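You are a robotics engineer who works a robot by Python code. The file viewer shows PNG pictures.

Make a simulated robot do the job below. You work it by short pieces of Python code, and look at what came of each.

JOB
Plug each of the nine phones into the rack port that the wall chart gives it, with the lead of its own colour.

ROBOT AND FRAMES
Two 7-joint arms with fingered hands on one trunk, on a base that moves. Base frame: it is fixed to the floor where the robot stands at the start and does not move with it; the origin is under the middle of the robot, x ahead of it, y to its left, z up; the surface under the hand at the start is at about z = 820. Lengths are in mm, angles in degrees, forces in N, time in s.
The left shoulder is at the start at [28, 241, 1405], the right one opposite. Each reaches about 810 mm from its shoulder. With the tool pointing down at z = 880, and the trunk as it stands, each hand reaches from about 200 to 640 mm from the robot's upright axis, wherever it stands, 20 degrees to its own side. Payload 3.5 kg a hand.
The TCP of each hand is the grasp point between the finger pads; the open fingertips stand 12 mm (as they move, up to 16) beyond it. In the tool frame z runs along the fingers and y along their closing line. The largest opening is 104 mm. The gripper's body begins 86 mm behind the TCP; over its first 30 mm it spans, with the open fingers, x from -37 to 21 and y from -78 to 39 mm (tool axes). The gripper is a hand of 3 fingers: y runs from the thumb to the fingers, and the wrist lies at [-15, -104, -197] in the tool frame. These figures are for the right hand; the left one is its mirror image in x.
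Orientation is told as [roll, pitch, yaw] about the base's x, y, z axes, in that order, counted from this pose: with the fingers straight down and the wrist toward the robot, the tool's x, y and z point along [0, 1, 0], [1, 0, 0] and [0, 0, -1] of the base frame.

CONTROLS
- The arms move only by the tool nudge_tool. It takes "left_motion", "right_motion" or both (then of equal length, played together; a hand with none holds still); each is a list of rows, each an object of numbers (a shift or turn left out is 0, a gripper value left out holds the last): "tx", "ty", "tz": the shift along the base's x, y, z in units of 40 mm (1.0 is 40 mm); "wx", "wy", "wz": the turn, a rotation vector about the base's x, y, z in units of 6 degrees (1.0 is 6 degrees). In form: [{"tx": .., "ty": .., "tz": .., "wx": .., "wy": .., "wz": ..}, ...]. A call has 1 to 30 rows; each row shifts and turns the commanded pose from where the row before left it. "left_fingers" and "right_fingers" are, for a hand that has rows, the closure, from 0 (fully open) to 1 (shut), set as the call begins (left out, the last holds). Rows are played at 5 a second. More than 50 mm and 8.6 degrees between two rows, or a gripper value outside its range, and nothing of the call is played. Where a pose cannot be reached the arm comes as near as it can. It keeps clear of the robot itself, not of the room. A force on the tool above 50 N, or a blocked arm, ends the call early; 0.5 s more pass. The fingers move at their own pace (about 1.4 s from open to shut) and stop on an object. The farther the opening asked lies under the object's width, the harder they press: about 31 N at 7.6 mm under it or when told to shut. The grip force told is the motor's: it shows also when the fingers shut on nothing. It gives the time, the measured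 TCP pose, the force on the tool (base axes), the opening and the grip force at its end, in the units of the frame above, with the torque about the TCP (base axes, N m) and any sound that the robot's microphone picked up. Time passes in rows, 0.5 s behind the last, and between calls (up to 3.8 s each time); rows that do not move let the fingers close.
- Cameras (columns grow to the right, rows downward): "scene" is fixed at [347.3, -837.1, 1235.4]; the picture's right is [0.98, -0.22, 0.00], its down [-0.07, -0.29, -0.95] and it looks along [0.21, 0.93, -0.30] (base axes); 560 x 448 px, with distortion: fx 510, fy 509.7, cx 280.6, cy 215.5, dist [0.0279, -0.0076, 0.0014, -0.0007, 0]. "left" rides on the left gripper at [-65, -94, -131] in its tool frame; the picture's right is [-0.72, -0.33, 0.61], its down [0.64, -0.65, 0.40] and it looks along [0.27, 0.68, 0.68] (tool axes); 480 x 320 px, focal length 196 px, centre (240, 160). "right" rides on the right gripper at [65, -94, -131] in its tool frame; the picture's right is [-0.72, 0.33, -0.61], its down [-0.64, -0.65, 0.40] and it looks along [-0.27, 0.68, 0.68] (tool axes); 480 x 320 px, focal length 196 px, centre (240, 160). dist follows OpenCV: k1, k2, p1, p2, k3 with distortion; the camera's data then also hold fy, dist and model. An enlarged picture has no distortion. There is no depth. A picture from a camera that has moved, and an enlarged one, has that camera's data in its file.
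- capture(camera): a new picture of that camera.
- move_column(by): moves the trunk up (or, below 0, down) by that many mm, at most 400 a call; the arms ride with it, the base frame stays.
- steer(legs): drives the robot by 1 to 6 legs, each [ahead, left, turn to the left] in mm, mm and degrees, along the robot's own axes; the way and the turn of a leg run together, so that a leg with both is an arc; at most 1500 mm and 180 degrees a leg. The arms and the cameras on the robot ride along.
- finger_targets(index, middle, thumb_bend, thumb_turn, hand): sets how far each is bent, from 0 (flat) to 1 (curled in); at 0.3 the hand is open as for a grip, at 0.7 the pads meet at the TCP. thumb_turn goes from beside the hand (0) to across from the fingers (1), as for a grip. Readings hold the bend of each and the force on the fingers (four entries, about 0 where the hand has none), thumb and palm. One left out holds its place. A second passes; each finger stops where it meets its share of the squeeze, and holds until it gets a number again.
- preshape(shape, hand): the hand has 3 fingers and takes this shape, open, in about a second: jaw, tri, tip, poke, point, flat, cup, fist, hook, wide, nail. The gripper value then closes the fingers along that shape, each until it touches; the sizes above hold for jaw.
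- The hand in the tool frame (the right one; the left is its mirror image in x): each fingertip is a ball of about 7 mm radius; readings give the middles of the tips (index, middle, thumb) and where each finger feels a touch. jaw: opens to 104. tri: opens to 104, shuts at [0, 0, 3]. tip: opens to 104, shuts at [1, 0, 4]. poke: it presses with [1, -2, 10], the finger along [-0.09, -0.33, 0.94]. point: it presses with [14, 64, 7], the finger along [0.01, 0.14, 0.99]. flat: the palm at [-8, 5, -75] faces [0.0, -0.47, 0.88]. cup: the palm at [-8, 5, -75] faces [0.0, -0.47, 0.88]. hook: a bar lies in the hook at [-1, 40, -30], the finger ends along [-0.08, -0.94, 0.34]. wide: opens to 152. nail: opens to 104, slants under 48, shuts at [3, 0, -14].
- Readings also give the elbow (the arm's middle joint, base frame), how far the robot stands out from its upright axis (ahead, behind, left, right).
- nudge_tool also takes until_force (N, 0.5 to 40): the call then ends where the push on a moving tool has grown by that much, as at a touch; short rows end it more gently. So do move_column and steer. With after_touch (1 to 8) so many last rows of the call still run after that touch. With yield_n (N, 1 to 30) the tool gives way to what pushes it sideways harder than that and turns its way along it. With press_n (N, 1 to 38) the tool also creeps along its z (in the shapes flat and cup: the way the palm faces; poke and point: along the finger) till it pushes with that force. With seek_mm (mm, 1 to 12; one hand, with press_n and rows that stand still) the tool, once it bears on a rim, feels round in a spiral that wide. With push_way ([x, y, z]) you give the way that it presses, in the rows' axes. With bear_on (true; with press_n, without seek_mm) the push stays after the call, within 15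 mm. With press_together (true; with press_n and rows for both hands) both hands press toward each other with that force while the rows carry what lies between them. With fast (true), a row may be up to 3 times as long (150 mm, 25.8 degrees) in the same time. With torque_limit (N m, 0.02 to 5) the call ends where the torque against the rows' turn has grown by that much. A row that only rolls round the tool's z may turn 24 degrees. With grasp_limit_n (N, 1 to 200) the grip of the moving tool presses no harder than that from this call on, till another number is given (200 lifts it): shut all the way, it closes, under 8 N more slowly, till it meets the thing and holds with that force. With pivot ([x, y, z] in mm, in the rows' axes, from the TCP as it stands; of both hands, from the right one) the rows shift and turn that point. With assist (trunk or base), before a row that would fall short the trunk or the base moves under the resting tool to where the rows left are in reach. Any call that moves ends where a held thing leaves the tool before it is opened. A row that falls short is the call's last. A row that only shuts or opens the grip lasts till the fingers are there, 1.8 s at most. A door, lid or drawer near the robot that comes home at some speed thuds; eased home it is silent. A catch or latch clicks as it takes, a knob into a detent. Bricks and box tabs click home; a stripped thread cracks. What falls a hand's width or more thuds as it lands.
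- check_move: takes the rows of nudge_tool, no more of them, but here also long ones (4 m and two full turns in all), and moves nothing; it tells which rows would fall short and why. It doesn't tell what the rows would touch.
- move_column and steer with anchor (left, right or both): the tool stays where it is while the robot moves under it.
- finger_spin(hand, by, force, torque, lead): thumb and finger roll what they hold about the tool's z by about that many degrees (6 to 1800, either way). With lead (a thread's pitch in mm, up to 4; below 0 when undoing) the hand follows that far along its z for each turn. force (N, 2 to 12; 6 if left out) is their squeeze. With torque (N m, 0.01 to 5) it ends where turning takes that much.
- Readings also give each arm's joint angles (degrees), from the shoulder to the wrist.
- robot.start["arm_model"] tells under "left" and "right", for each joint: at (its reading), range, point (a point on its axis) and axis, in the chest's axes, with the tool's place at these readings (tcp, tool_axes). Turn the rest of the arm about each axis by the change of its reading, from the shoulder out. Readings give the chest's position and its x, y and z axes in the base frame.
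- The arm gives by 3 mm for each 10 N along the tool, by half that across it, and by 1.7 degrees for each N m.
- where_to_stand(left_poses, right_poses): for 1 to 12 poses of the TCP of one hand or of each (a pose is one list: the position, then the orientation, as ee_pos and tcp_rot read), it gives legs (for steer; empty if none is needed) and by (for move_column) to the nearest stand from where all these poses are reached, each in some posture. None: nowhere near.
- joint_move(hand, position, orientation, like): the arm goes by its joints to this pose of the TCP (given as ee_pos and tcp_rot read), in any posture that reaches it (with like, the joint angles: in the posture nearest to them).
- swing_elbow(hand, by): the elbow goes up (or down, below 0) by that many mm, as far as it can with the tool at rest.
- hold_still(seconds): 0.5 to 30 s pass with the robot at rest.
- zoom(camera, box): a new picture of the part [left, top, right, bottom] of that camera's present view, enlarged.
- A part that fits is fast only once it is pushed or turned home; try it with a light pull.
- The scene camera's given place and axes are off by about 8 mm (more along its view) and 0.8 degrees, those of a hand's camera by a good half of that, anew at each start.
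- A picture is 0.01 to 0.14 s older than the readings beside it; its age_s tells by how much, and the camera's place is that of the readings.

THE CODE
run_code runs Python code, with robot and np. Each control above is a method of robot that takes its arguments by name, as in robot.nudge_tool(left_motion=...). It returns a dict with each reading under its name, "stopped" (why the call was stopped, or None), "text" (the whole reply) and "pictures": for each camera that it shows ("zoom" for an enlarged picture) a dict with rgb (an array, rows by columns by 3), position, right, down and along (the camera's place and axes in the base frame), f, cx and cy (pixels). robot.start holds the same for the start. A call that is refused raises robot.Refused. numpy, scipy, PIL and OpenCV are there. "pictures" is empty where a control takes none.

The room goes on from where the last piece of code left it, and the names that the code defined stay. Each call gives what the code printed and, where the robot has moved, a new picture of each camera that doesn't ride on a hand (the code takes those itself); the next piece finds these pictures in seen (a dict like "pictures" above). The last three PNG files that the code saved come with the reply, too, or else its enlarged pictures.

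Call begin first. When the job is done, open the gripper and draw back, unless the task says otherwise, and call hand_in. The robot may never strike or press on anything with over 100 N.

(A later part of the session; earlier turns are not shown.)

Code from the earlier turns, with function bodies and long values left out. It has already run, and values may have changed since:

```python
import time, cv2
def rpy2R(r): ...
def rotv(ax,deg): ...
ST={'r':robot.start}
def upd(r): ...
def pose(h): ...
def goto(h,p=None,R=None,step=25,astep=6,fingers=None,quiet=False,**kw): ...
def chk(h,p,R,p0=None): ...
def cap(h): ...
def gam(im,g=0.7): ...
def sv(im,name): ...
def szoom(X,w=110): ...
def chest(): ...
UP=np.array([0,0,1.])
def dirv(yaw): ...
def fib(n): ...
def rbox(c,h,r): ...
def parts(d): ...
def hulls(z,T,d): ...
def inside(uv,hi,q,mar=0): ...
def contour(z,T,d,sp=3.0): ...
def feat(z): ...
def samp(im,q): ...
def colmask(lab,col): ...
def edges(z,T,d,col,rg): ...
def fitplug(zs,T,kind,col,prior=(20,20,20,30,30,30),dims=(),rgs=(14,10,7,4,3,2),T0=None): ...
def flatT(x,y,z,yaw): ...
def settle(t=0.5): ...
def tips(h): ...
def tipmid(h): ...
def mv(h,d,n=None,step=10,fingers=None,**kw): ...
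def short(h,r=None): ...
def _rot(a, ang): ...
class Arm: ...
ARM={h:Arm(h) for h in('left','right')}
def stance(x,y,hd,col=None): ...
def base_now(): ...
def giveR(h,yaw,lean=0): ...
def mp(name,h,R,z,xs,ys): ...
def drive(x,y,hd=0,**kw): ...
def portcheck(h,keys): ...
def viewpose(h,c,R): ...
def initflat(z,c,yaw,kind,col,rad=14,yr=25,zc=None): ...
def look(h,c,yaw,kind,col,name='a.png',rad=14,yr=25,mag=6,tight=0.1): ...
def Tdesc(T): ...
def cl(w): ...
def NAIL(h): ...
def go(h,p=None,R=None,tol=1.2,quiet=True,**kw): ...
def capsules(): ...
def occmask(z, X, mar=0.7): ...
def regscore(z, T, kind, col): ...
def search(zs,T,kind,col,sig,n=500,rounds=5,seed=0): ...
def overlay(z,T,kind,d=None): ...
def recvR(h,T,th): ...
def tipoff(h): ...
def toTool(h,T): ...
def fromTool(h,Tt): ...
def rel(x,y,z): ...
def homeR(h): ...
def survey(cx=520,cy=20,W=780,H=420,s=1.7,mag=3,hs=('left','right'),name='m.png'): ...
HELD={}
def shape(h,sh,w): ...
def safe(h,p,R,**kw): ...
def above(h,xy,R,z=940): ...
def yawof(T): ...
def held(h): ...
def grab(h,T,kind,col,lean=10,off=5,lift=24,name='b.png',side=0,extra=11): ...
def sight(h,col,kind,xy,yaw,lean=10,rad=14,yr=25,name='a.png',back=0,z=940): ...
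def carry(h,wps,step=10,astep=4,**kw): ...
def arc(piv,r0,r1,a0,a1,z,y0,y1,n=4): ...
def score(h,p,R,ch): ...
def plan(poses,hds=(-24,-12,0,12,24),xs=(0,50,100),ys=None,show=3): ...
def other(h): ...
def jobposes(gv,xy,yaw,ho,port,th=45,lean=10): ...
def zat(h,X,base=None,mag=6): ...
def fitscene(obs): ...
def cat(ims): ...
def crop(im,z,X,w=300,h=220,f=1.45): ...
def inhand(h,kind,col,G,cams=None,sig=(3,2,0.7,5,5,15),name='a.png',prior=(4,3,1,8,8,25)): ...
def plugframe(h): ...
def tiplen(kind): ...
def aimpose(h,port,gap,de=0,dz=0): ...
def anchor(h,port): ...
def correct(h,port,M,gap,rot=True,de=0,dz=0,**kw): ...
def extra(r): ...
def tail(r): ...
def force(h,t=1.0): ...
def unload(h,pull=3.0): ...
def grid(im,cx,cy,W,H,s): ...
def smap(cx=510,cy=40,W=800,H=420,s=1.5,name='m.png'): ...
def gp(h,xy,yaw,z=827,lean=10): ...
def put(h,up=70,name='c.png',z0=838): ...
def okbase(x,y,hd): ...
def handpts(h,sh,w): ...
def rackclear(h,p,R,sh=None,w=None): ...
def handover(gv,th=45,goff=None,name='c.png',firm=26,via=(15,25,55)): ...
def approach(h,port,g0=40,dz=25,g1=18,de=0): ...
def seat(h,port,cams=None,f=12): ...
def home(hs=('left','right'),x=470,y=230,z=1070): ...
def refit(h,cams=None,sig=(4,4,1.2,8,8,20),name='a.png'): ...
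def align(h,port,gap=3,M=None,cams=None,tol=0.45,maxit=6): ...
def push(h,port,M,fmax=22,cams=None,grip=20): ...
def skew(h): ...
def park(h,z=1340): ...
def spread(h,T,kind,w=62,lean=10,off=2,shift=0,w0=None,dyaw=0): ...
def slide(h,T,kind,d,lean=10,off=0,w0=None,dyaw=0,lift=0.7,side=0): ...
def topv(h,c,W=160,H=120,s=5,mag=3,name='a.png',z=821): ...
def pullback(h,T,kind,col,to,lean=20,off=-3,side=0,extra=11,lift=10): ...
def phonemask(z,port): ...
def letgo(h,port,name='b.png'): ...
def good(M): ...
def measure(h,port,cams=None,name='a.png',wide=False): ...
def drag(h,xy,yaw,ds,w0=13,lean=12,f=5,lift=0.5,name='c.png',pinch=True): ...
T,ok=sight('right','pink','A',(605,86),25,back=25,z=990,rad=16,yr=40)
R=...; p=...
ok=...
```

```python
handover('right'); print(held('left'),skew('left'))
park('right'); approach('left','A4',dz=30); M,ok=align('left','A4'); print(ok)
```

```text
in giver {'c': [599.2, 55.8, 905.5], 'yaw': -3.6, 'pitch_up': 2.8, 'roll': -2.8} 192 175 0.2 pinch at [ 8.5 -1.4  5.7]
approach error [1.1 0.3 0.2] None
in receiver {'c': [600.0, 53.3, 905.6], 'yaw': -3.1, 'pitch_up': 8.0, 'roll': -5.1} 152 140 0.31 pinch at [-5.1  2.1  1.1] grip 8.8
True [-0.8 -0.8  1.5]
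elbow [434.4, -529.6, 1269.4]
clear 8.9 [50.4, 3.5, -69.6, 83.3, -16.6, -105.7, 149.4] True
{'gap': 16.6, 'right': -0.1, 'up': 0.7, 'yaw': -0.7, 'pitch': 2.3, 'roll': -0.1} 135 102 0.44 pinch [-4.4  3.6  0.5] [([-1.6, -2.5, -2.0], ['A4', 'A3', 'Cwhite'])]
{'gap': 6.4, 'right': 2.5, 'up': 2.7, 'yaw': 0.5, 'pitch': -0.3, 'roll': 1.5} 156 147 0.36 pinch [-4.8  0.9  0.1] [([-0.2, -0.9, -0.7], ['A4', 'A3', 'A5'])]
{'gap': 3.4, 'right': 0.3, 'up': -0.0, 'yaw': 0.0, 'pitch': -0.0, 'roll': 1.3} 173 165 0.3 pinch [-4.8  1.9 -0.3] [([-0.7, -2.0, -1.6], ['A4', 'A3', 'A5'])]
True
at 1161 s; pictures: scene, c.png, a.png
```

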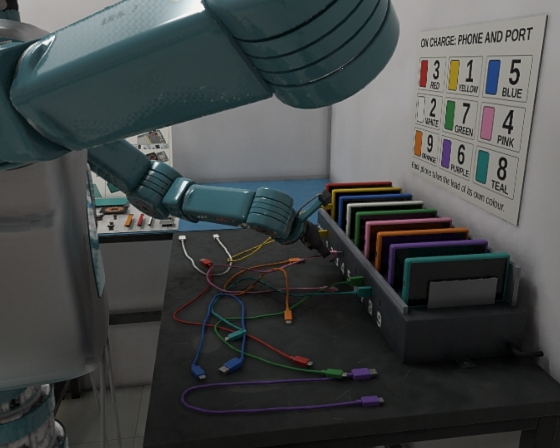

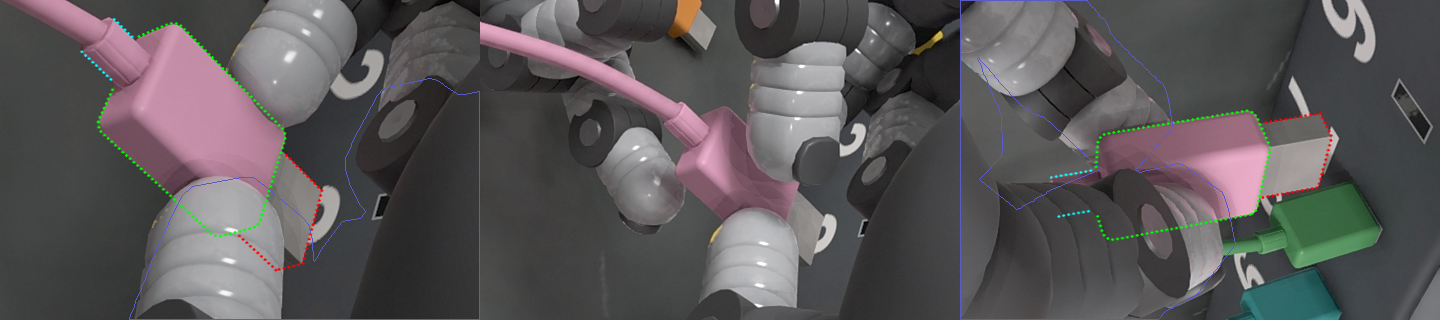

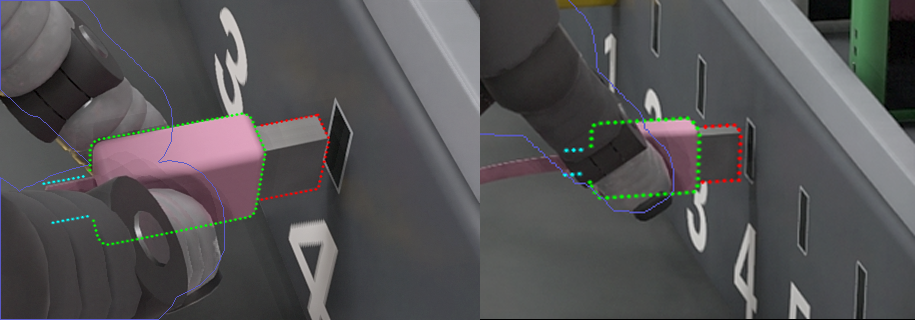

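```python
M,ok=push('left','A4',M); print(ok)
if ok and M['gap']<-9.4: letgo('left','A4'); smap()
```

```text
{'gap': -1.3, 'right': 0.1, 'up': -0.7, 'yaw': -0.5, 'pitch': -2.8, 'roll': 1.8} 148 132 0.38 pinch [-2.3  0.2  0.8] [([-1.2, -0.6, 0.2], ['A3', 'A5', 'Cwhite'])]
{'gap': -4.6, 'right': 0.3, 'up': 0.2, 'yaw': -4.9, 'pitch': 4.7, 'roll': 0.7} 129 124 0.24 pinch [-2.5  1.8 -0.3] [([-1.3, -1.5, -1.2], ['A3', 'A5', 'Cwhite'])]
forces [[-2.9, 0.5, -0.1], [-6.0, 0.1, 1.0], [-10.1, 1.1, 1.3], [-14.8, -0.2, -0.2], [-13.5, -0.8, -1.1, 'heard: snap']] snap True
seat [-13.5   0.6   0.3]
{'gap': -10.0, 'right': 0.2, 'up': 0.1, 'yaw': -0.1, 'pitch': -0.3, 'roll': -0.4} 90 88 0.34 pinch [-1.9 -0.3  0.6] [([-0.7, -1.3, -1.3], ['A3', 'A5', 'Cwhite'])]
True
{'gap': -10.5, 'right': 0.5, 'up': 0.9, 'yaw': -1.2, 'pitch': 3.5, 'roll': -0.8} 71 65 0.27 pinch [-2.9  1.4  1.3] [([-1.3, -1.7, -0.6], ['A3', 'A5', 'Cwhite'])]
light pull [4.2 0.6 0.3]
left [670.7, 66.9, 869.5] F [0.5, 0.4, 0.4] T [0.01, -0.01, 0.01] w 20.6 gf 0.2 ff [0.1, 0.0, 0.0, 0.1, 0.1, 0.0] tips [-0.7, 16.5, 3.8] [0.0, -17.5, 2.7] touch None stop None []
left [623.4, 63.9, 945.9] F [0.5, 0.4, 0.3] T [-0.01, 0.02, 0.04] w 20.3 gf 0.1 ff [0.0, 0.1, 0.0, 0.0, 0.0, 0.0] tips [0.8, 16.1, 4.1] [0.0, -17.5, 2.7] touch None stop None []
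at 1179 s; pictures: scene, a.png, b.png, m.png
```

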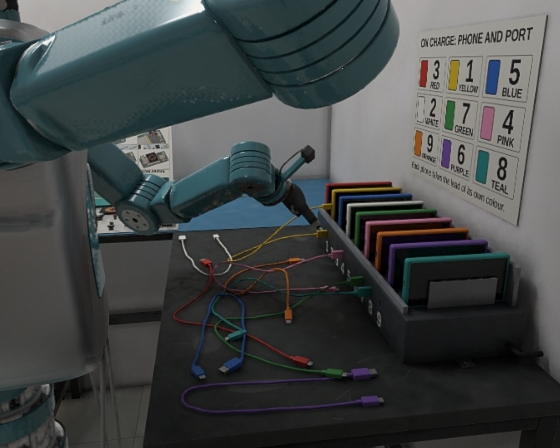

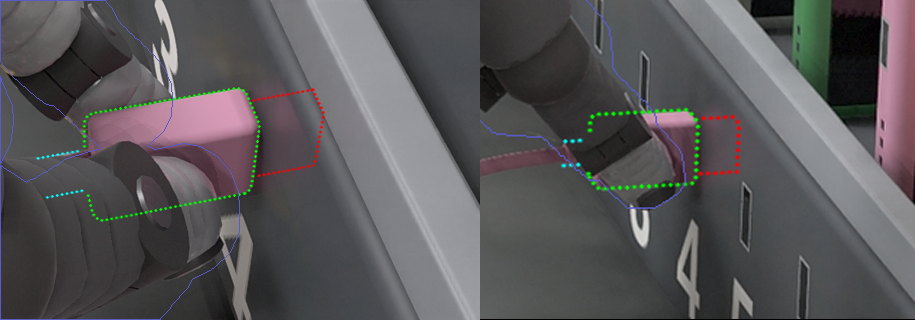

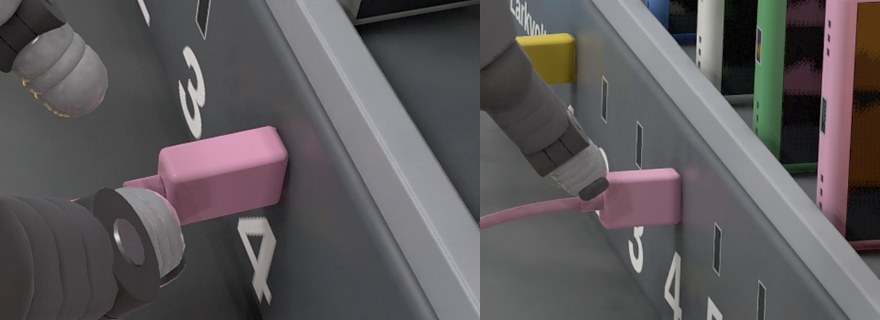

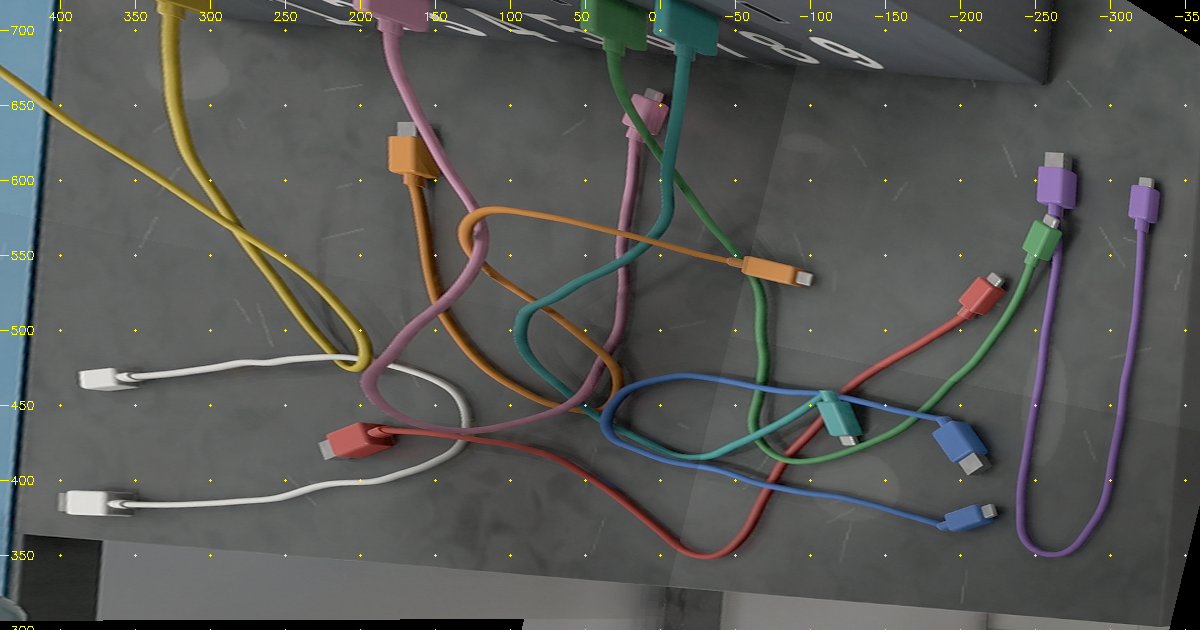

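```python
home()
st=plan(jobposes('right',(540,-75),-98,(590,-45,-22),'Corange'),hds=(0,12,24),show=5)
survey(cx=520,cy=0,W=440,H=300,s=3,mag=3.5,name='m.png')
```

```text
(np.float64(15.8), 100, -150, 0, [16.0, 30.0, 36.0, 34.0, 17.0, 16.0])
(np.float64(14.2), 50, -125, 0, [20.0, 31.0, 47.0, 43.0, 16.0, 15.0])
(np.float64(14.0), 50, -150, 0, [15.0, 26.0, 48.0, 45.0, 18.0, 18.0])
(np.float64(13.9), 100, -125, 0, [20.0, 35.0, 35.0, 32.0, 16.0, 14.0])
(np.float64(12.9), 96, -200, 12, [18.0, 38.0, 51.0, 50.0, 17.0, 16.0])
at 1186 s; pictures: scene, m.png
```

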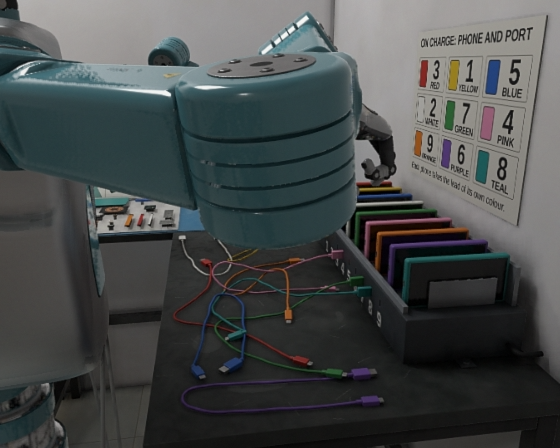

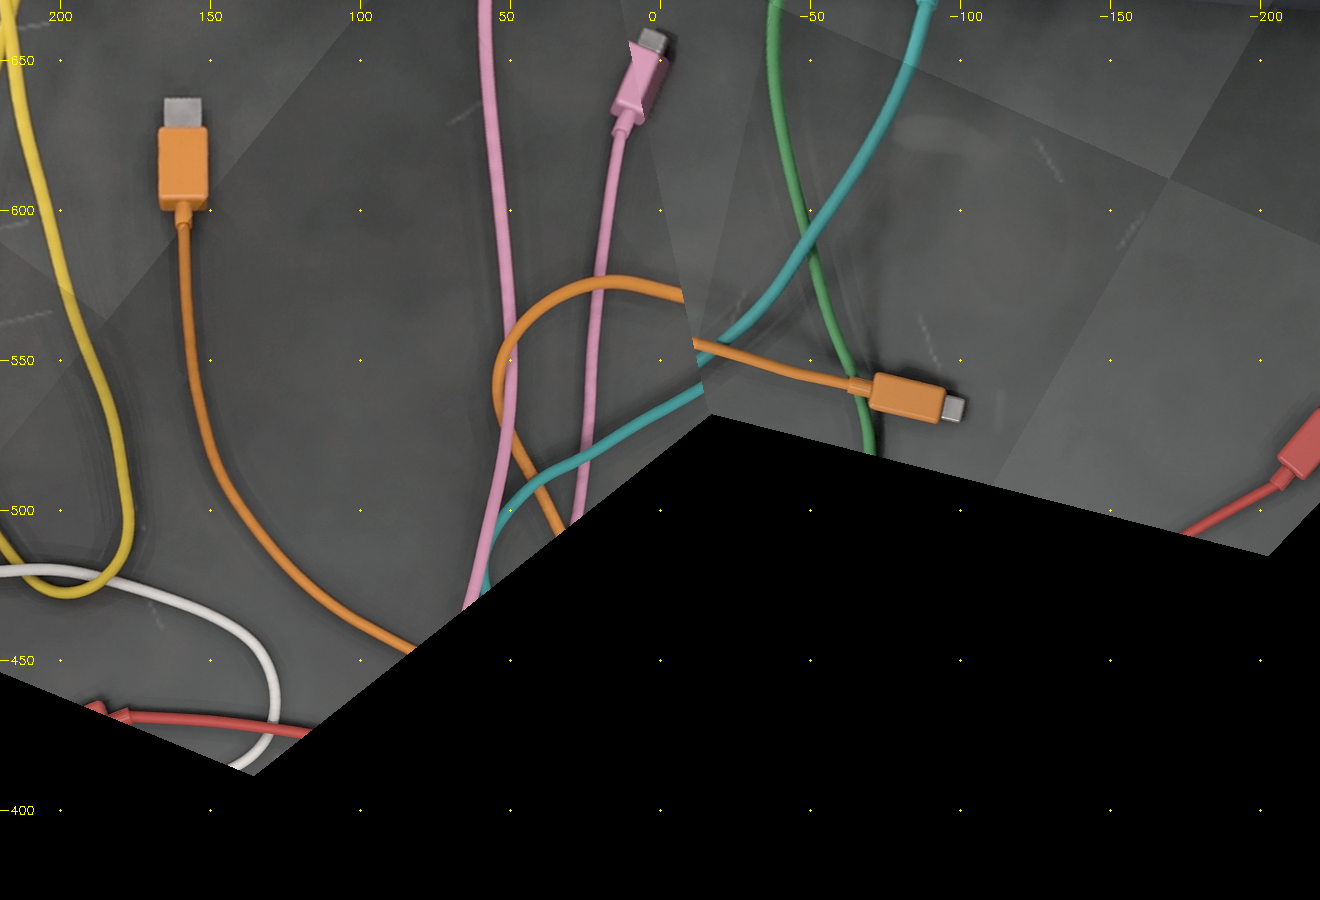

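```python
drive(97,-165,4)
safe('right',np.array([520,-10,990.]),giveR('right',-20,10),tol=None)
topv('right',(480,0),W=400,H=260,s=3.2,mag=1,name='m.png'); zs=zat('right',np.array([480,40,830.]),mag=2.5); sv(cv2.resize(gam(zs['rgb']),None,fx=2,fy=2,interpolation=cv2.INTER_CUBIC),'a.png')
```

```text
base [  97.998 -167.985    3.893] [92.6, -165.8, 3.9] [525.0, 240.0, 505.0, 578.0]
at 1191 s; pictures: scene, m.png, a.png
```

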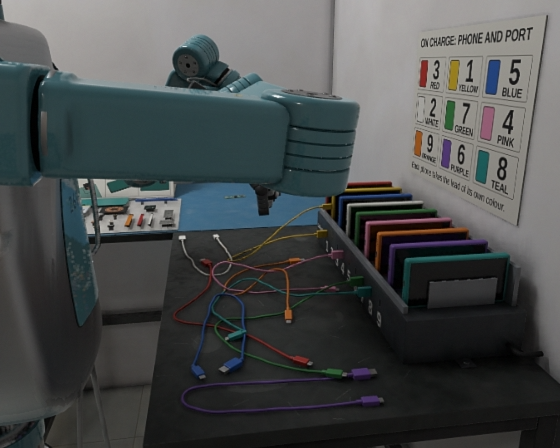

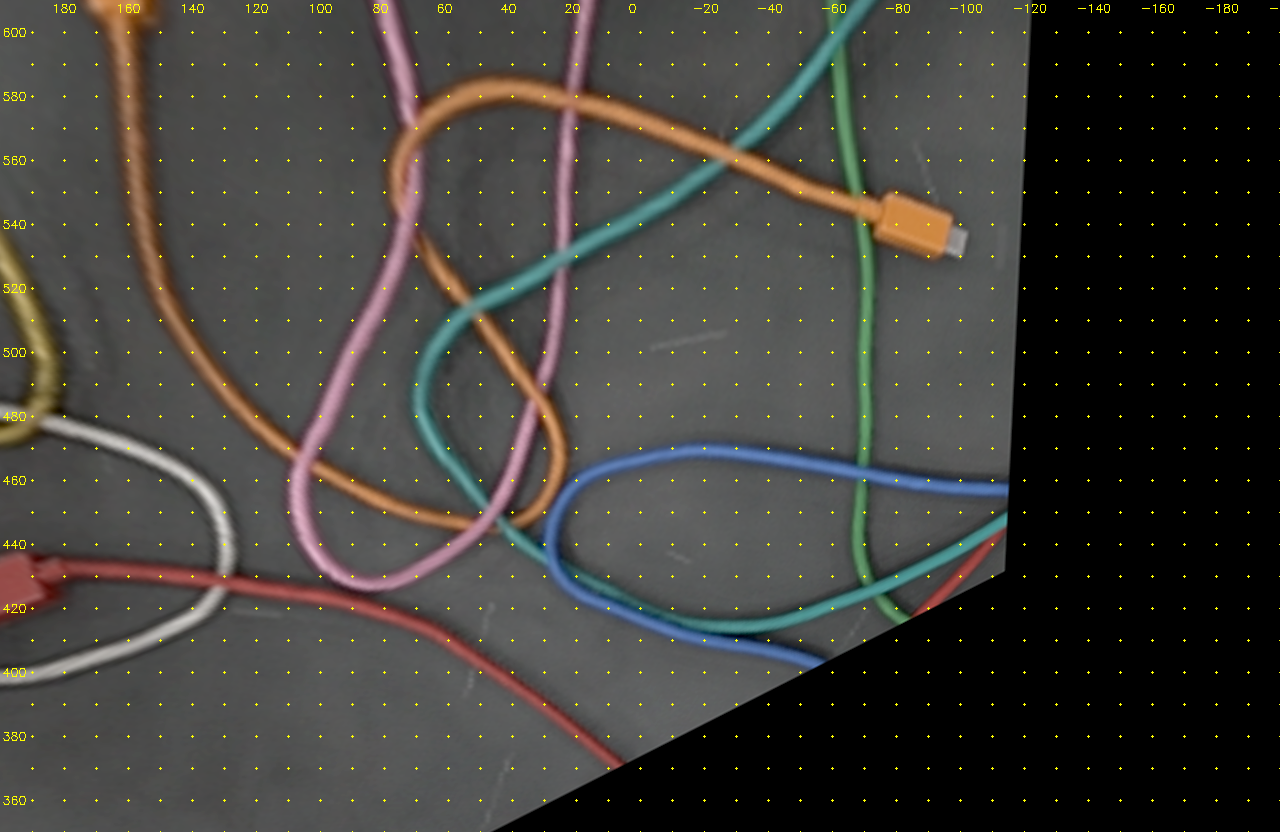

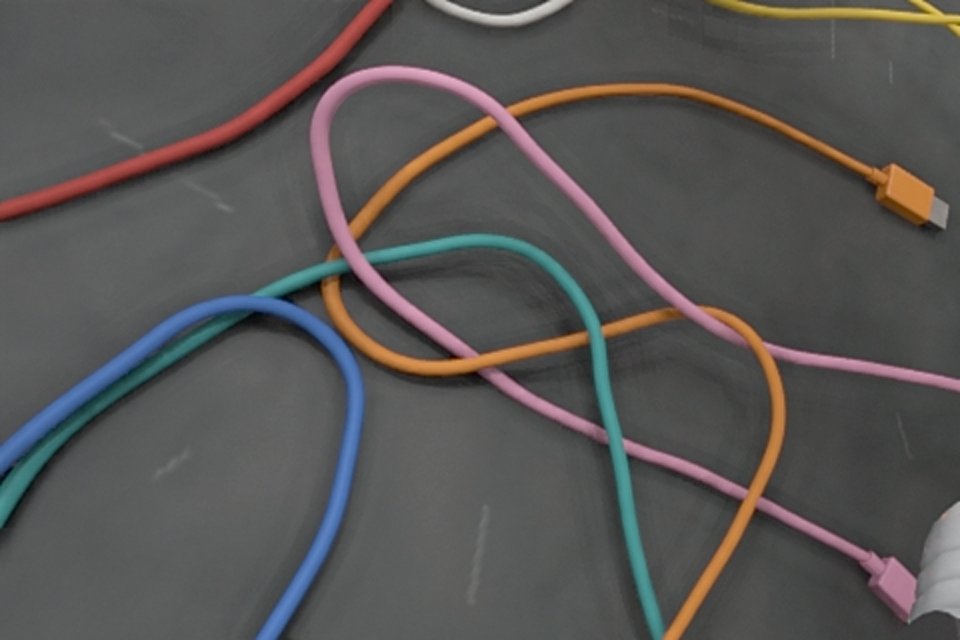

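```python
T,ok=sight('right','orange','C',(540,-85),-102); print(ok)
```

```text
orange C {'c': [539.2, -87.1, 822.5], 'yaw': -114.5, 'pitch_up': -0.5, 'roll': 0.1} 145 94 0.65
False
at 1195 s; pictures: scene, a.png
```

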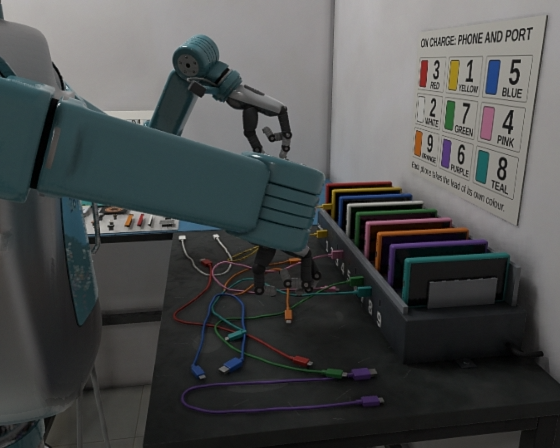

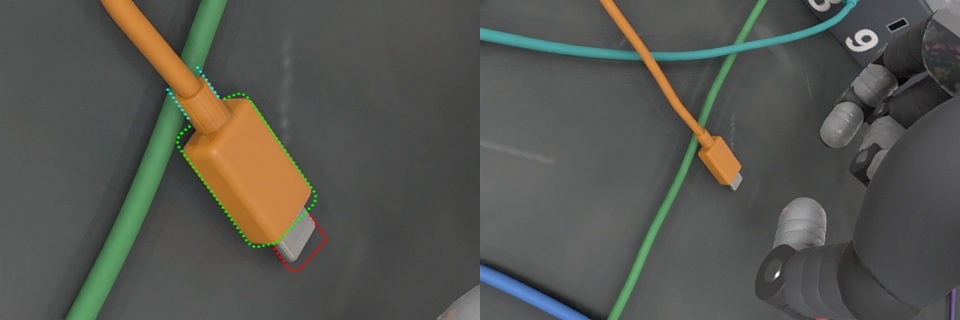

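```python
def look2(h,T,kind,col,cams=None,name='a.png',sig=(3,3,2,8,12,10)):
    zs=[occmask(zat(k,T[0]),T[0]) for k in cams or [h,'scene']]; G=(T[0]+[0,0,1.5],T[1])
    T1=search(zs,G,kind,col,sig,n=500,rounds=6); T2,d,i=fitplug(zs,T1,kind,col,prior=(5,5,4,15,20,20),rgs=(6,4,3,2))
    print(Tdesc(T2),i['n'],i['inl'],i['med']); sv(cat([crop(overlay(z,T2,kind),z,T2[0]) if z['hand']=='scene' else overlay(z,T2,kind) for z in zs]),name); return T2,i['inl']>90 and i['inl']>0.7*i['n']
T,ok=look2('right',flatT(540,-85,822.5,-102),'C','orange'); print(ok)
```

```text
{'c': [536.8, -84.9, 827.1], 'yaw': -101.9, 'pitch_up': -17.9, 'roll': -3.3} 250 177 0.44
True
at 1195 s; pictures: a.png
```

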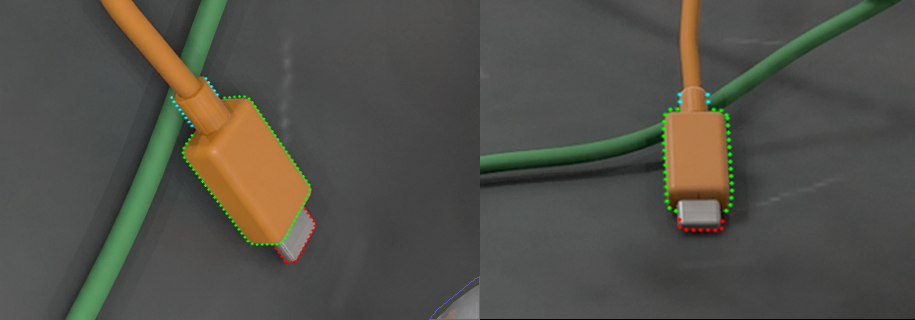

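```python
if grab('right',T,'C','orange',off=4.5):
    ok=carry('right',[(548,-80,872,-92),(575,-68,895,-65),(598,-52,915,-38),(604,-46,920,-25)]); print(ok)
    sv(np.hstack([gam(zat('right',tipmid('right'),mag=4)['rgb']),gam(cap('right')['rgb'])]),'a.png')
```

```text
tips at z 827.2 [[5.8, 14.2, -7.6], None, None] w 8.7
right [532.3, -94.2, 838.1] F [0.0, 0.3, -0.3] T [0.01, -0.05, 0.03] w 7.9 gf 3.1 ff [2.4, 0.0, 0.0, 0.0, 2.4, 0.0] tips [2.8, 9.9, -14.2] [3.1, -14.0, -15.3] touch [[3.0, 4.6, -14.4], None, [3.5, -7.3, -15.5]] stop None []
right [614.8, -47.7, 910.8] F [0.9, 0.6, -0.2] T [-0.03, -0.02, -0.02] w 8.0 gf 2.8 ff [2.4, 0.1, 0.1, 0.0, 2.4, 0.0] tips [2.8, 9.9, -14.2] [3.1, -14.0, -15.3] touch [[3.6, 6.0, -13.7], None, [2.0, -7.1, -14.7]] stop None []
True
at 1208 s; pictures: scene, b.png, a.png
```

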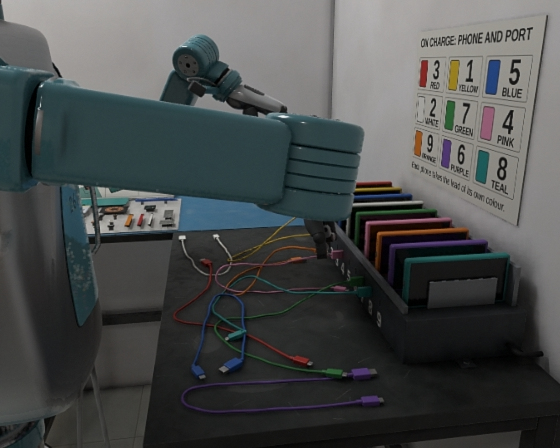

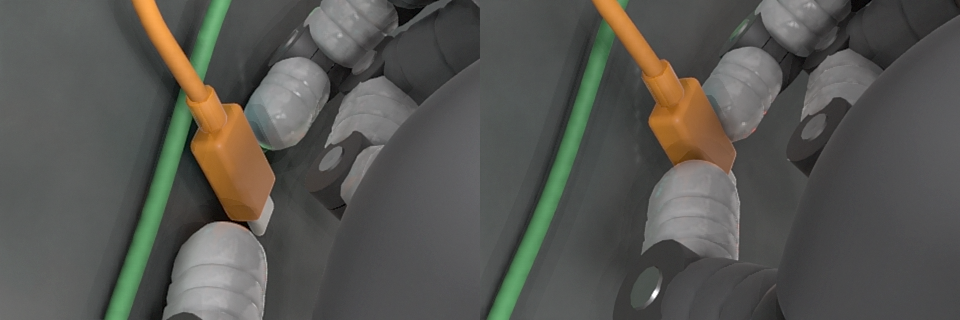

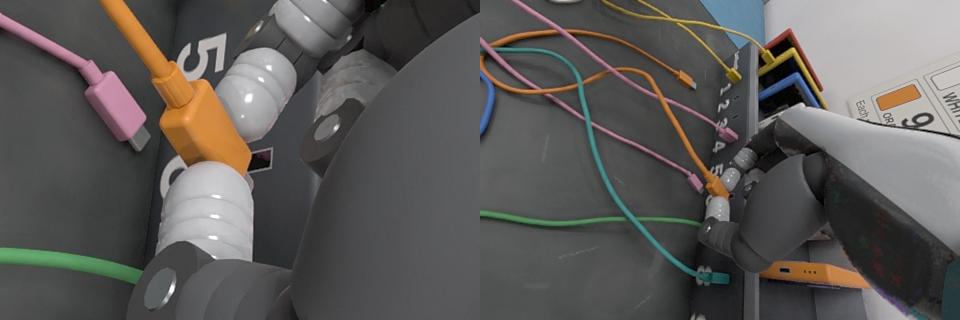

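```python
def ingiver(gv,name='a.png'):
    H=HELD[gv]; G=fromTool(gv,H['Tt']); w=G[1][:,1]; ctr=tipmid(gv)+pose(gv)[1][:,1]*0.7
    G=(G[0]+w*((ctr-G[0])@w),G[1]@rotv([0,1,0],-5))
    T,i,zs=inhand(gv,H['kind'],H['col'],G,sig=(3,0.6,2,10,16,10),prior=(4,0.5,3,15,25,15),name=None)
    print('in giver',Tdesc(T),i['n'],i['inl'],i['med'],'pinch at',np.round(T[1].T@(tipmid(gv)-T[0]),1))
    o=other(gv); sv(cat([overlay(zs[0],T,H['kind']),gam(zat(o,T[0],mag=2)['rgb']),cv2.resize(gam(szoom(T[0]-dirv(yawof(T))*40,120)['rgb'],0.6),(400,320))]),name); return T
Tg=ingiver('right')
```

```text
in giver {'c': [603.9, -43.8, 920.7], 'yaw': -28.5, 'pitch_up': -10.1, 'roll': -4.2} 121 111 0.39 pinch at [ 5.2 -1.   5. ]
at 1208 s; pictures: a.png
```

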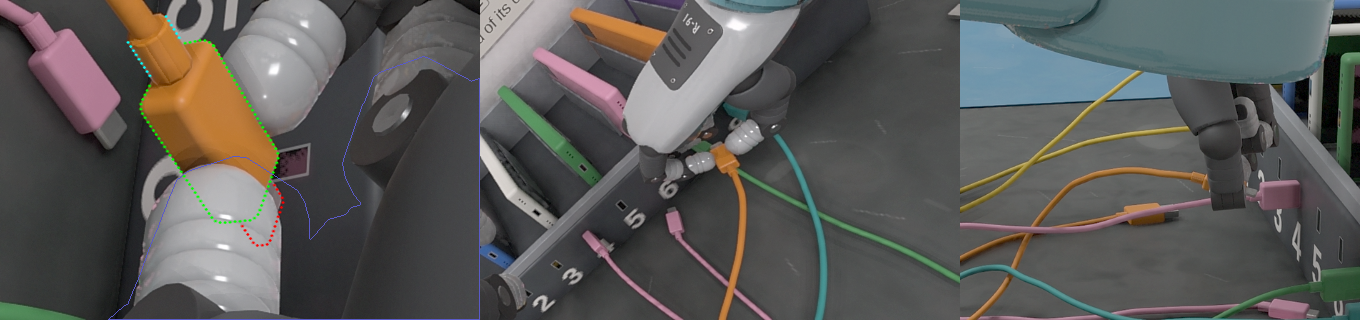

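```python
HELD['right']['Tt']=toTool('right',(Tg[0],Tg[1]@rotv([0,1,0],5)))
handover('right',via=(5,25,60)); print(held('left'),skew('left'))
```

```text
in giver {'c': [603.6, -43.9, 920.9], 'yaw': -28.5, 'pitch_up': -10.1, 'roll': -4.8} 121 107 0.33 pinch at [ 5.4 -0.8  4.8]
approach error [0.1 0.5 0.1] None
in receiver {'c': [603.5, -48.0, 920.2], 'yaw': -28.0, 'pitch_up': -2.9, 'roll': -4.9} 91 91 0.11 pinch at [-7.4  4.1  1.4] grip 8.1
True [-0.9 -1.2  1.8]
at 1225 s; pictures: scene, c.png
```

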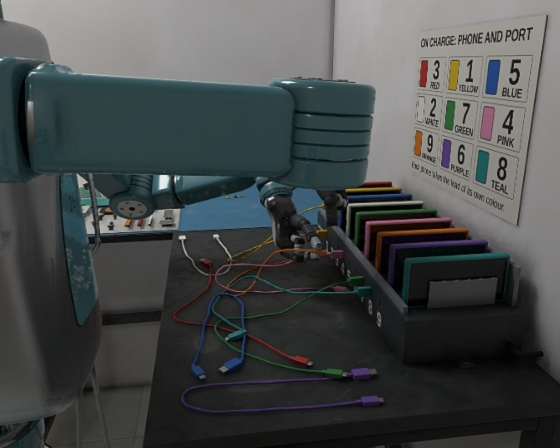

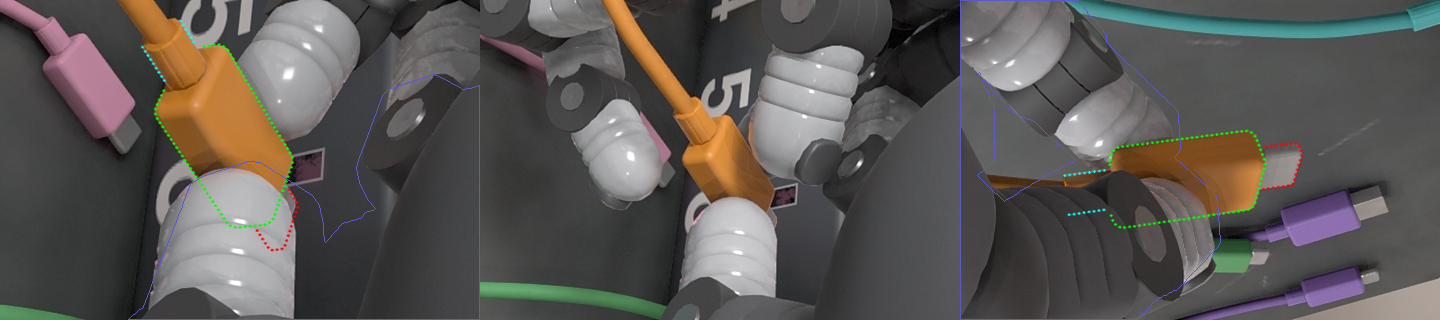

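```python
park('right')
p,R=aimpose('left','Corange',55,dz=0,de=-35); safe('left',p,R,tol=None,step=8,astep=5); short('left'); M=measure('left','Corange',wide=True)
```

```text
elbow [353.4, -635.5, 1278.5]
left hand would fall short: row 9, 10 (row 9: joint 6, 7 at its end (1 is at the shoulder); short by 5.0 mm and 12.0 degrees; another posture of the arm reaches the last pose; with assist the robot looks for a place from which the rows are in reach)
left fingertips at the last pose, as now bent (base frame): [[611.0, -50.0, 932.0], [561.0, -62.0, 970.0], [610.0, -67.0, 933.0]]
Traceback (most recent call last):
  File "code130", line 2, in <module>
    p,R=aimpose('left','Corange',55,dz=0,de=-35); safe('left',p,R,tol=None,step=8,astep=5); short('left'); M=measure('left','Corange',wide=True)
                                                  ~~~~^^^^^^^^^^^^^^^^^^^^^^^^^^^^^^^^^^^^
  File "code43", line 8, in safe
    if not t.startswith('every'): print(t); raise RuntimeError('reach')
                                            ^^^^^^^^^^^^^^^^^^^^^^^^^^^
RuntimeError: reach
at 1229 s; pictures: scene
```

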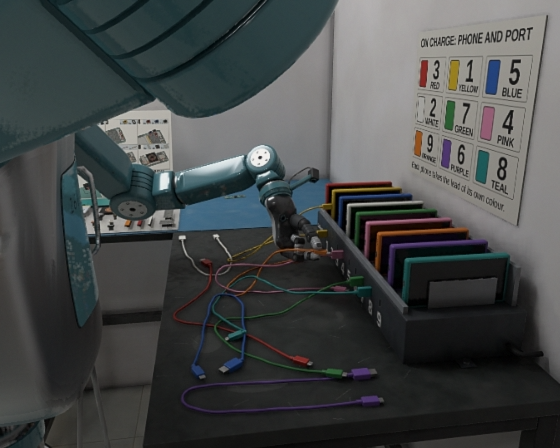

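```python
print(ST['r']['left_joint angles'],ST['r']['left_elbow'],[j['range'] for j in robot.start['arm_model']['left']['joints']] if 'joints' in robot.start['arm_model']['left'] else robot.start['arm_model']['left'].keys())
ch=chest()
def postures(h,p,R,ch=None):
    s=ARM[h].solve(p,R,ch or chest(),ns=25)
    if s is None: print('none'); return
    Q,M,E,sl=s
    for j in range(M.shape[1]):
        i=M[:,j].argmax()
        if M[i,j]>0: print(i,np.round(E[j]),round(M[i,j]),np.round(Q[i,j]))
postures('left',*pose('left')); print(); postures('left',*aimpose('left','Corange',55,dz=0,de=-35)); print(); postures('left',*aimpose('left','Corange',0))
```

```text
[36.7, 30.2, -26.3, 93.3, 81.7, -79.9, 136.2] [289.3, 229.1, 982.2] dict_keys(['at', 'range', 'point', 'axis', 'slides', 'tcp', 'tool_axes'])
1 [298.  72. 939.] 1 [  32.   -4.   12.   94.   46. -114.  120.]
0 [293.  96. 937.] 6 [  31.    1.    6.   94. -128.  109.  -56.]
0 [289. 121. 937.] 10 [  31.    6.    1.   94. -122.  105.  -53.]
0 [286. 145. 941.] 15 [  31.   12.   -4.   94. -117.  100.  -50.]
0 [285. 169. 948.] 20 [  32.   17.  -10.   94. -111.   95.  -47.]
1 [285. 192. 958.] 26 [ 33.  22. -15.  94.  74. -89. 134.]
0 [286. 214. 970.] 31 [  35.   27.  -22.   94. -102.   84.  -44.]
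0 [289. 234. 985.] 37 [ 38.  32. -28.  94. -97.  78. -43.]
0 [ 292.  252. 1002.] 42 [ 41.  36. -35.  94. -92.  73. -43.]
0 [ 297.  268. 1021.] 48 [ 45.  40. -43.  94. -87.  67. -43.]
0 [ 303.  280. 1041.] 50 [ 50.  44. -52.  94. -82.  61. -44.]
0 [ 310.  291. 1063.] 50 [ 57.  47. -62.  94. -76.  56. -45.]
0 [ 318.  298. 1086.] 50 [ 64.  49. -73.  94. -70.  50. -47.]
0 [ 327.  301. 1109.] 50 [ 72.  50. -84.  94. -63.  45. -50.]
0 [ 336.  302. 1132.] 50 [ 80.  50. -96.  94. -55.  40. -54.]
0 [ 345.  300. 1155.] 40 [  88.   49. -107.   94.  -46.   36.  -60.]
0 [ 355.  294. 1178.] 29 [  95.   47. -118.   94.  -34.   32.  -68.]
0 [ 365.  285. 1199.] 19 [ 101.   44. -128.   94.  -21.   30.  -78.]
0 [ 375.  273. 1219.] 11 [ 107.   40. -136.   94.   -6.   28.  -89.]
0 [ 384.  259. 1237.] 3 [ 111.   36. -144.   94.    9.   29. -101.]

0 [248. -36. 939.] 3 [ 23. -20. -35.  98. 115. 100. -63.]
0 [263. -15. 937.] 7 [ 26. -16. -39.  98. 121. 106. -60.]
0 [280.   5. 939.] 5 [ 30. -12. -43.  98. 126. 110. -57.]
0 [297.  24. 944.] 0 [ 34.  -8. -48.  98. 133. 115. -53.]
1 [ 446.   87. 1175.] 2 [  95.    3. -114.   98.   51. -113. -158.]
0 [ 448.   76. 1198.] 7 [ 100.    1. -119.   98. -123.  108.   25.]
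1 [ 447.   62. 1220.] 12 [ 104.   -2. -124.   98.   62. -103. -152.]
0 [ 443.   46. 1241.] 17 [ 109.   -5. -129.   98. -113.   98.   31.]
0 [ 438.   29. 1260.] 13 [ 113.   -9. -134.   98. -108.   92.   33.]

0 [303. -46. 973.] 0 [ 36. -23. -36.  78. 122. 101. -53.]
0 [317. -29. 975.] 4 [ 39. -19. -41.  78. 129. 105. -50.]
0 [330. -14. 979.] 6 [ 42. -16. -45.  78. 135. 109. -47.]
0 [344.   1. 985.] 3 [ 46. -13. -51.  78. 142. 112. -43.]
0 [357.  14. 994.] 0 [ 49. -10. -56.  78. 150. 115. -38.]
0 [ 438.   54. 1127.] 2 [  84.   -3. -101.   78. -145.  113.    4.]
0 [ 442.   49. 1147.] 5 [  89.   -4. -107.   78. -138.  110.    8.]
0 [ 444.   42. 1167.] 8 [  93.   -5. -112.   78. -131.  107.   11.]
0 [ 444.   33. 1186.] 12 [  97.   -7. -118.   78. -125.  103.   15.]
0 [ 443.   23. 1204.] 13 [ 101.  -10. -123.   78. -119.   99.   17.]
0 [ 440.   10. 1221.] 11 [ 105.  -12. -128.   78. -113.   94.   19.]
0 [ 435.   -3. 1236.] 8 [ 109.  -15. -133.   78. -107.   90.   21.]
at 1229 s; pictures: none, as the robot has not moved
```

```python
print(robot.start['arm_model']['left']['range'])
def score1(h,p,R,ch,br=1,full=False):
    s=ARM[h].solve(p,R,ch,ns=19)
    if s is None: return -99
    Q,M,E,sl=s; M=M.copy(); M[:,E[:,2]<950]=-99
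    Ec=(E-ch[0])@ch[1]; sg=1 if h=='left' else -1; M[:,(Ec[:,1]*sg<215)&(Ec[:,0]<260)]=-99
    M=np.minimum(M,sl*1.2)[br]; j=M.argmax()
    return (round(M[j]),np.round(E[j]).tolist(),np.round(Q[br,j]).tolist()) if full else M[j]
for st in [(90,-230,0),(88,-260,0),(85,-290,0),(90,-230,12),(88,-260,12),(85,-290,12),(88,-260,24),(85,-300,24),(50,-260,0),(50,-260,12)]:
    ch=stance(*st); print(st,okbase(*st),[round(score1('left',*x,ch)) for x in (pose('left'),aimpose('left','Corange',55,de=-35))],score1('left',*aimpose('left','Corange',0),ch,full=True))
```

```text
[[-66.0, 170.0], [-23.0, 147.0], [-147.0, 147.0], [2.0, 144.0], [-164.0, 164.0], [-115.0, 115.0], [-172.0, 172.0]]
(90, -230, 0) True [48, 15] (15, [454.0, 6.0, 1232.0], [107.0, 3.0, -129.0, 92.0, 62.0, -95.0, -157.0])
(88, -260, 0) True [49, 13] (15, [450.0, 2.0, 1237.0], [108.0, 8.0, -131.0, 96.0, 59.0, -93.0, -157.0])
(85, -290, 0) True [45, 13] (14, [444.0, -3.0, 1240.0], [109.0, 13.0, -132.0, 99.0, 57.0, -92.0, -158.0])
(90, -230, 12) True [49, 15] (7, [400.0, -19.0, 1235.0], [108.0, -15.0, -134.0, 77.0, 68.0, -84.0, -165.0])
(88, -260, 12) True [46, 14] (8, [399.0, -25.0, 1241.0], [109.0, -11.0, -135.0, 81.0, 65.0, -83.0, -164.0])
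(85, -290, 12) True [42, 13] (9, [316.0, -21.0, 994.0], [51.0, -0.0, -55.0, 84.0, -23.0, -106.0, 136.0])
(88, -260, 24) True [39, 8] (9, [331.0, 1.0, 1095.0], [76.0, -14.0, -90.0, 64.0, 14.0, -99.0, 161.0])
(85, -300, 24) True [21, 10] (15, [315.0, -11.0, 1072.0], [71.0, -8.0, -81.0, 68.0, 5.0, -98.0, 153.0])
(50, -260, 0) True [47, 14] (9, [411.0, -27.0, 1250.0], [111.0, 2.0, -138.0, 86.0, 66.0, -83.0, -161.0])
(50, -260, 12) True [43, 11] (14, [303.0, -28.0, 1020.0], [56.0, -8.0, -55.0, 68.0, -22.0, -101.0, 139.0])
at 1229 s; pictures: none, as the robot has not moved
```

```python
def score2(h,p,R,ch,full=False):
    s=ARM[h].solve(p,R,ch,ns=19)
    if s is None: return -99
    Q,M,E,sl=s; M=M.copy(); M[:,E[:,2]<950]=-99
    Ec=(E-ch[0])@ch[1]; sg=1 if h=='left' else -1; M[:,(Ec[:,1]*sg<215)&(Ec[:,0]<260)]=-99
    M=np.minimum(M,sl*1.2)[1]; M[Q[1,:,6]<0]=-99; j=M.argmax()
    return (round(M[j]),np.round(E[j]).tolist(),np.round(Q[1,j]).tolist()) if full else M[j]
out=[]; P=[pose('left'),aimpose('left','Corange',45,de=-25),aimpose('left','Corange',-6)]
for y in range(-400,-200,25):
    for x in (0,30,55,80):
        for hd in (0,12,24,36):
            if not okbase(x,y,hd): continue
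            ch=stance(x,y,hd); sc=[round(score2('left',*q,ch)) for q in P]; out.append((min(sc),x,y,hd,sc))
out.sort(reverse=True)
for o in out[:12]: print(o,score2('left',*P[2],stance(*o[1:4]),True))
```

```text
(20, 55, -350, 12, [21, 20, 21]) (21, [282.0, -78.0, 990.0], [49.0, -1.0, -41.0, 78.0, -28.0, -94.0, 127.0])
(20, 0, -300, 0, [38, 20, 21]) (21, [280.0, -83.0, 991.0], [49.0, -2.0, -28.0, 73.0, -37.0, -93.0, 126.0])
(19, 0, -325, 0, [26, 19, 23]) (23, [276.0, -93.0, 986.0], [47.0, 1.0, -26.0, 76.0, -35.0, -92.0, 124.0])
(18, 55, -325, 12, [34, 18, 19]) (19, [287.0, -69.0, 994.0], [50.0, -3.0, -43.0, 76.0, -29.0, -96.0, 129.0])
(16, 30, -300, 12, [18, 16, 19]) (19, [299.0, -38.0, 1042.0], [63.0, -3.0, -60.0, 64.0, -12.0, -96.0, 143.0])
(16, 0, -275, 0, [41, 16, 18]) (18, [283.0, -73.0, 997.0], [50.0, -5.0, -30.0, 70.0, -38.0, -94.0, 128.0])
(15, 30, -375, 0, [29, 15, 24]) (24, [271.0, -137.0, 956.0], [38.0, 1.0, -15.0, 89.0, -40.0, -89.0, 113.0])
(14, 30, -400, 0, [14, 18, 26]) (26, [268.0, -150.0, 954.0], [38.0, 3.0, -12.0, 90.0, -38.0, -87.0, 111.0])
(14, 0, -250, 0, [44, 14, 18]) (18, [297.0, -45.0, 1013.0], [55.0, -3.0, -40.0, 66.0, -30.0, -97.0, 135.0])
(13, 55, -300, 12, [39, 13, 16]) (16, [291.0, -60.0, 998.0], [51.0, -7.0, -45.0, 73.0, -30.0, -97.0, 131.0])
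(13, 30, -350, 0, [37, 13, 22]) (22, [273.0, -125.0, 959.0], [39.0, -1.0, -17.0, 87.0, -42.0, -90.0, 115.0])
(13, 0, -350, 0, [13, 20, 25]) (25, [273.0, -103.0, 983.0], [46.0, 3.0, -25.0, 78.0, -34.0, -90.0, 122.0])
at 1229 s; pictures: none, as the robot has not moved
```

```python
def tuck(h='right',z=1040):
    q=rel(440,-200 if h=='right' else 200,z); r=goto(h,q,homeR(h),35,7.5,quiet=True)
    e=ST['r'][h+'_elbow']
    if e[2]>1060: upd(robot.swing_elbow(hand=h,by=float(1030-e[2])))
    b=base_now(); print('tuck',pose(h)[0],q,'elbow rel',np.round(rotv(UP,-b[2])@(np.array(ST['r'][h+'_elbow'])-[b[0],b[1],0])),ST['r']['stands out'])
tuck(); print(held('left'))
```

```text
tuck [ 552.5 -338.  1039.5] [ 551.31  -337.074 1040.   ] elbow rel [ 217. -436. 1026.] [581.0, 240.0, 457.0, 507.0]
True
at 1233 s; pictures: scene
```

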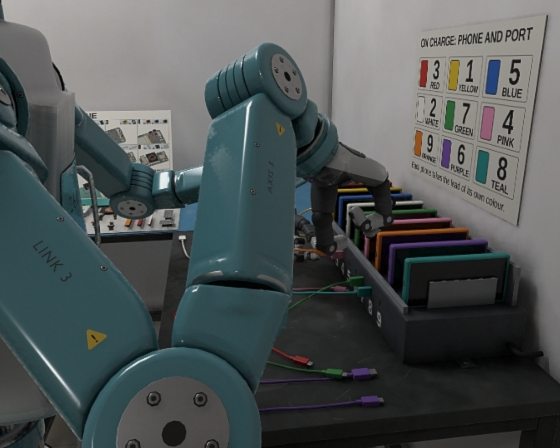

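```python
p0=pose('left')[0]; drive(10,-305,1,anchor='left'); print(pose('left')[0]-p0,held('left'),ST['r']['left_joint angles'],ST['r']['left_elbow'],ST['r']['right_elbow'])
print(chk('left',*aimpose('left','Corange',50,de=-30)))
```

```text
base [   9.707 -306.147    1.007] [8.1, -305.7, 1.1] [658.0, 240.0, 494.0, 507.0]
[0.3 0.6 0.4] True [54.6, 33.1, -22.6, 50.8, 88.3, -91.0, 107.2] [275.5, 96.1, 1046.5] [229.7, -737.1, 1030.3]
every row is in reach
left fingertips at the last pose, as now bent (base frame): [[615.0, -56.0, 933.0], [565.0, -67.0, 970.0], [614.0, -73.0, 932.0]]
at 1237 s; pictures: scene
```

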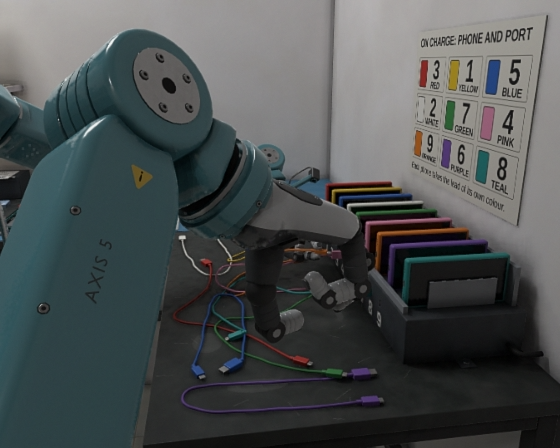

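```python
q=rel(345,-200,990); print(chk('right',q,homeR('right'))[:200]); goto('right',q,homeR('right'),20,6,quiet=True); print(pose('right')[0],ST['r']['right_elbow'])
p,R=aimpose('left','Corange',50,dz=0,de=-30); safe('left',p,R,tol=None,step=8,astep=5); short('left'); M=measure('left','Corange',wide=True)
```

```text
right hand would fall short: row 2, 3, 4, 5, 6, 7, 8, 9, 10 (row 2: joint 4 at its end (1 is at the shoulder); short by 4.0 mm and 0.0 degrees; the last pose is in reach with the trunk moved by 150.0 
[ 441.4 -498.7 1031.4] [222.2, -742.4, 1025.7]
left [611.8, -59.8, 935.3] F [-0.2, 0.5, -0.5] T [-0.01, -0.04, 0.01] w 3.1 gf 8.2 ff [7.5, 0.0, 0.1, 0.1, 7.4, 0.0] tips [-1.6, 6.2, 3.9] [-0.1, -10.3, 2.3] touch [[0.0, 1.7, 4.5], None, [0.2, -5.8, 2.6]] stop None []
{'gap': 48.1, 'right': -32.2, 'up': -1.3, 'yaw': -1.7, 'pitch': 0.3, 'roll': 0.8} 99 98 0.33 pinch [-7.9  7.2  0.8] [([-0.9, -2.7, -1.2], ['Corange', 'Cpink', 'Cpurple'])]
at 1242 s; pictures: scene, a.png
```

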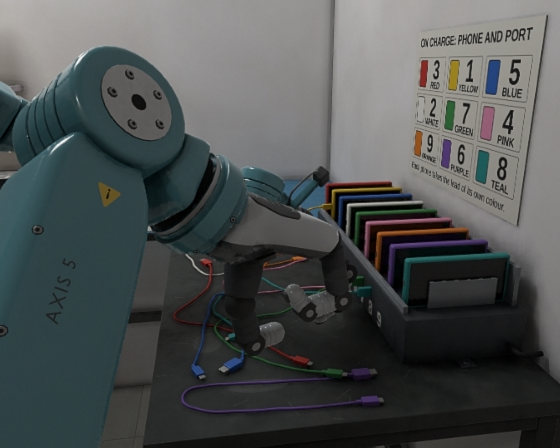

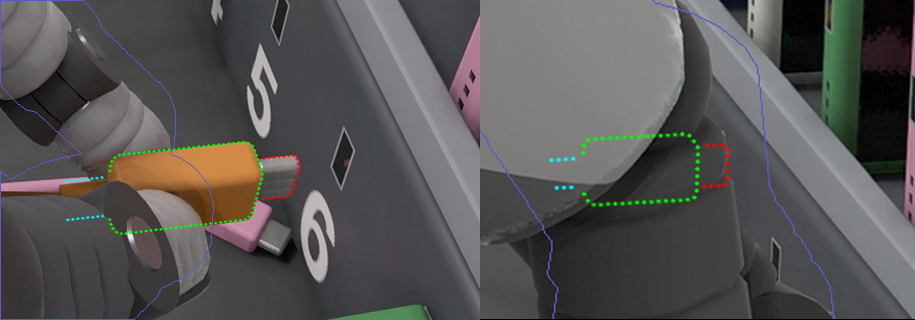

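```python
def lowpark():
    b=base_now(); q=rel(610,-230,965); R=rpy2R([0,-55,b[2]+10]); t=chk('right',q,R); print(t[:160])
    goto('right',q,R,25,7,quiet=True); print(pose('right')[0],ST['r']['right_elbow'])
lowpark(); M=measure('left','Corange',wide=True)
```

```text
every row is in reach
right fingertips at the last pose, as now bent (base frame): [[624.0, -523.0, 986.0], [585.0, -542.0, 986.0], [599.0, -528.0, 953.0]]
[ 623.9 -525.   963.7] [145.7, -664.2, 939.5]
{'gap': 49.4, 'right': -30.1, 'up': 3.4, 'yaw': -0.7, 'pitch': 2.2, 'roll': 2.4} 150 131 0.31 pinch [-6.2  3.3 -1.5] [([-0.8, -2.7, -1.1], ['Corange', 'Cpink', 'Cpurple'])]
at 1245 s; pictures: scene, a.png
```

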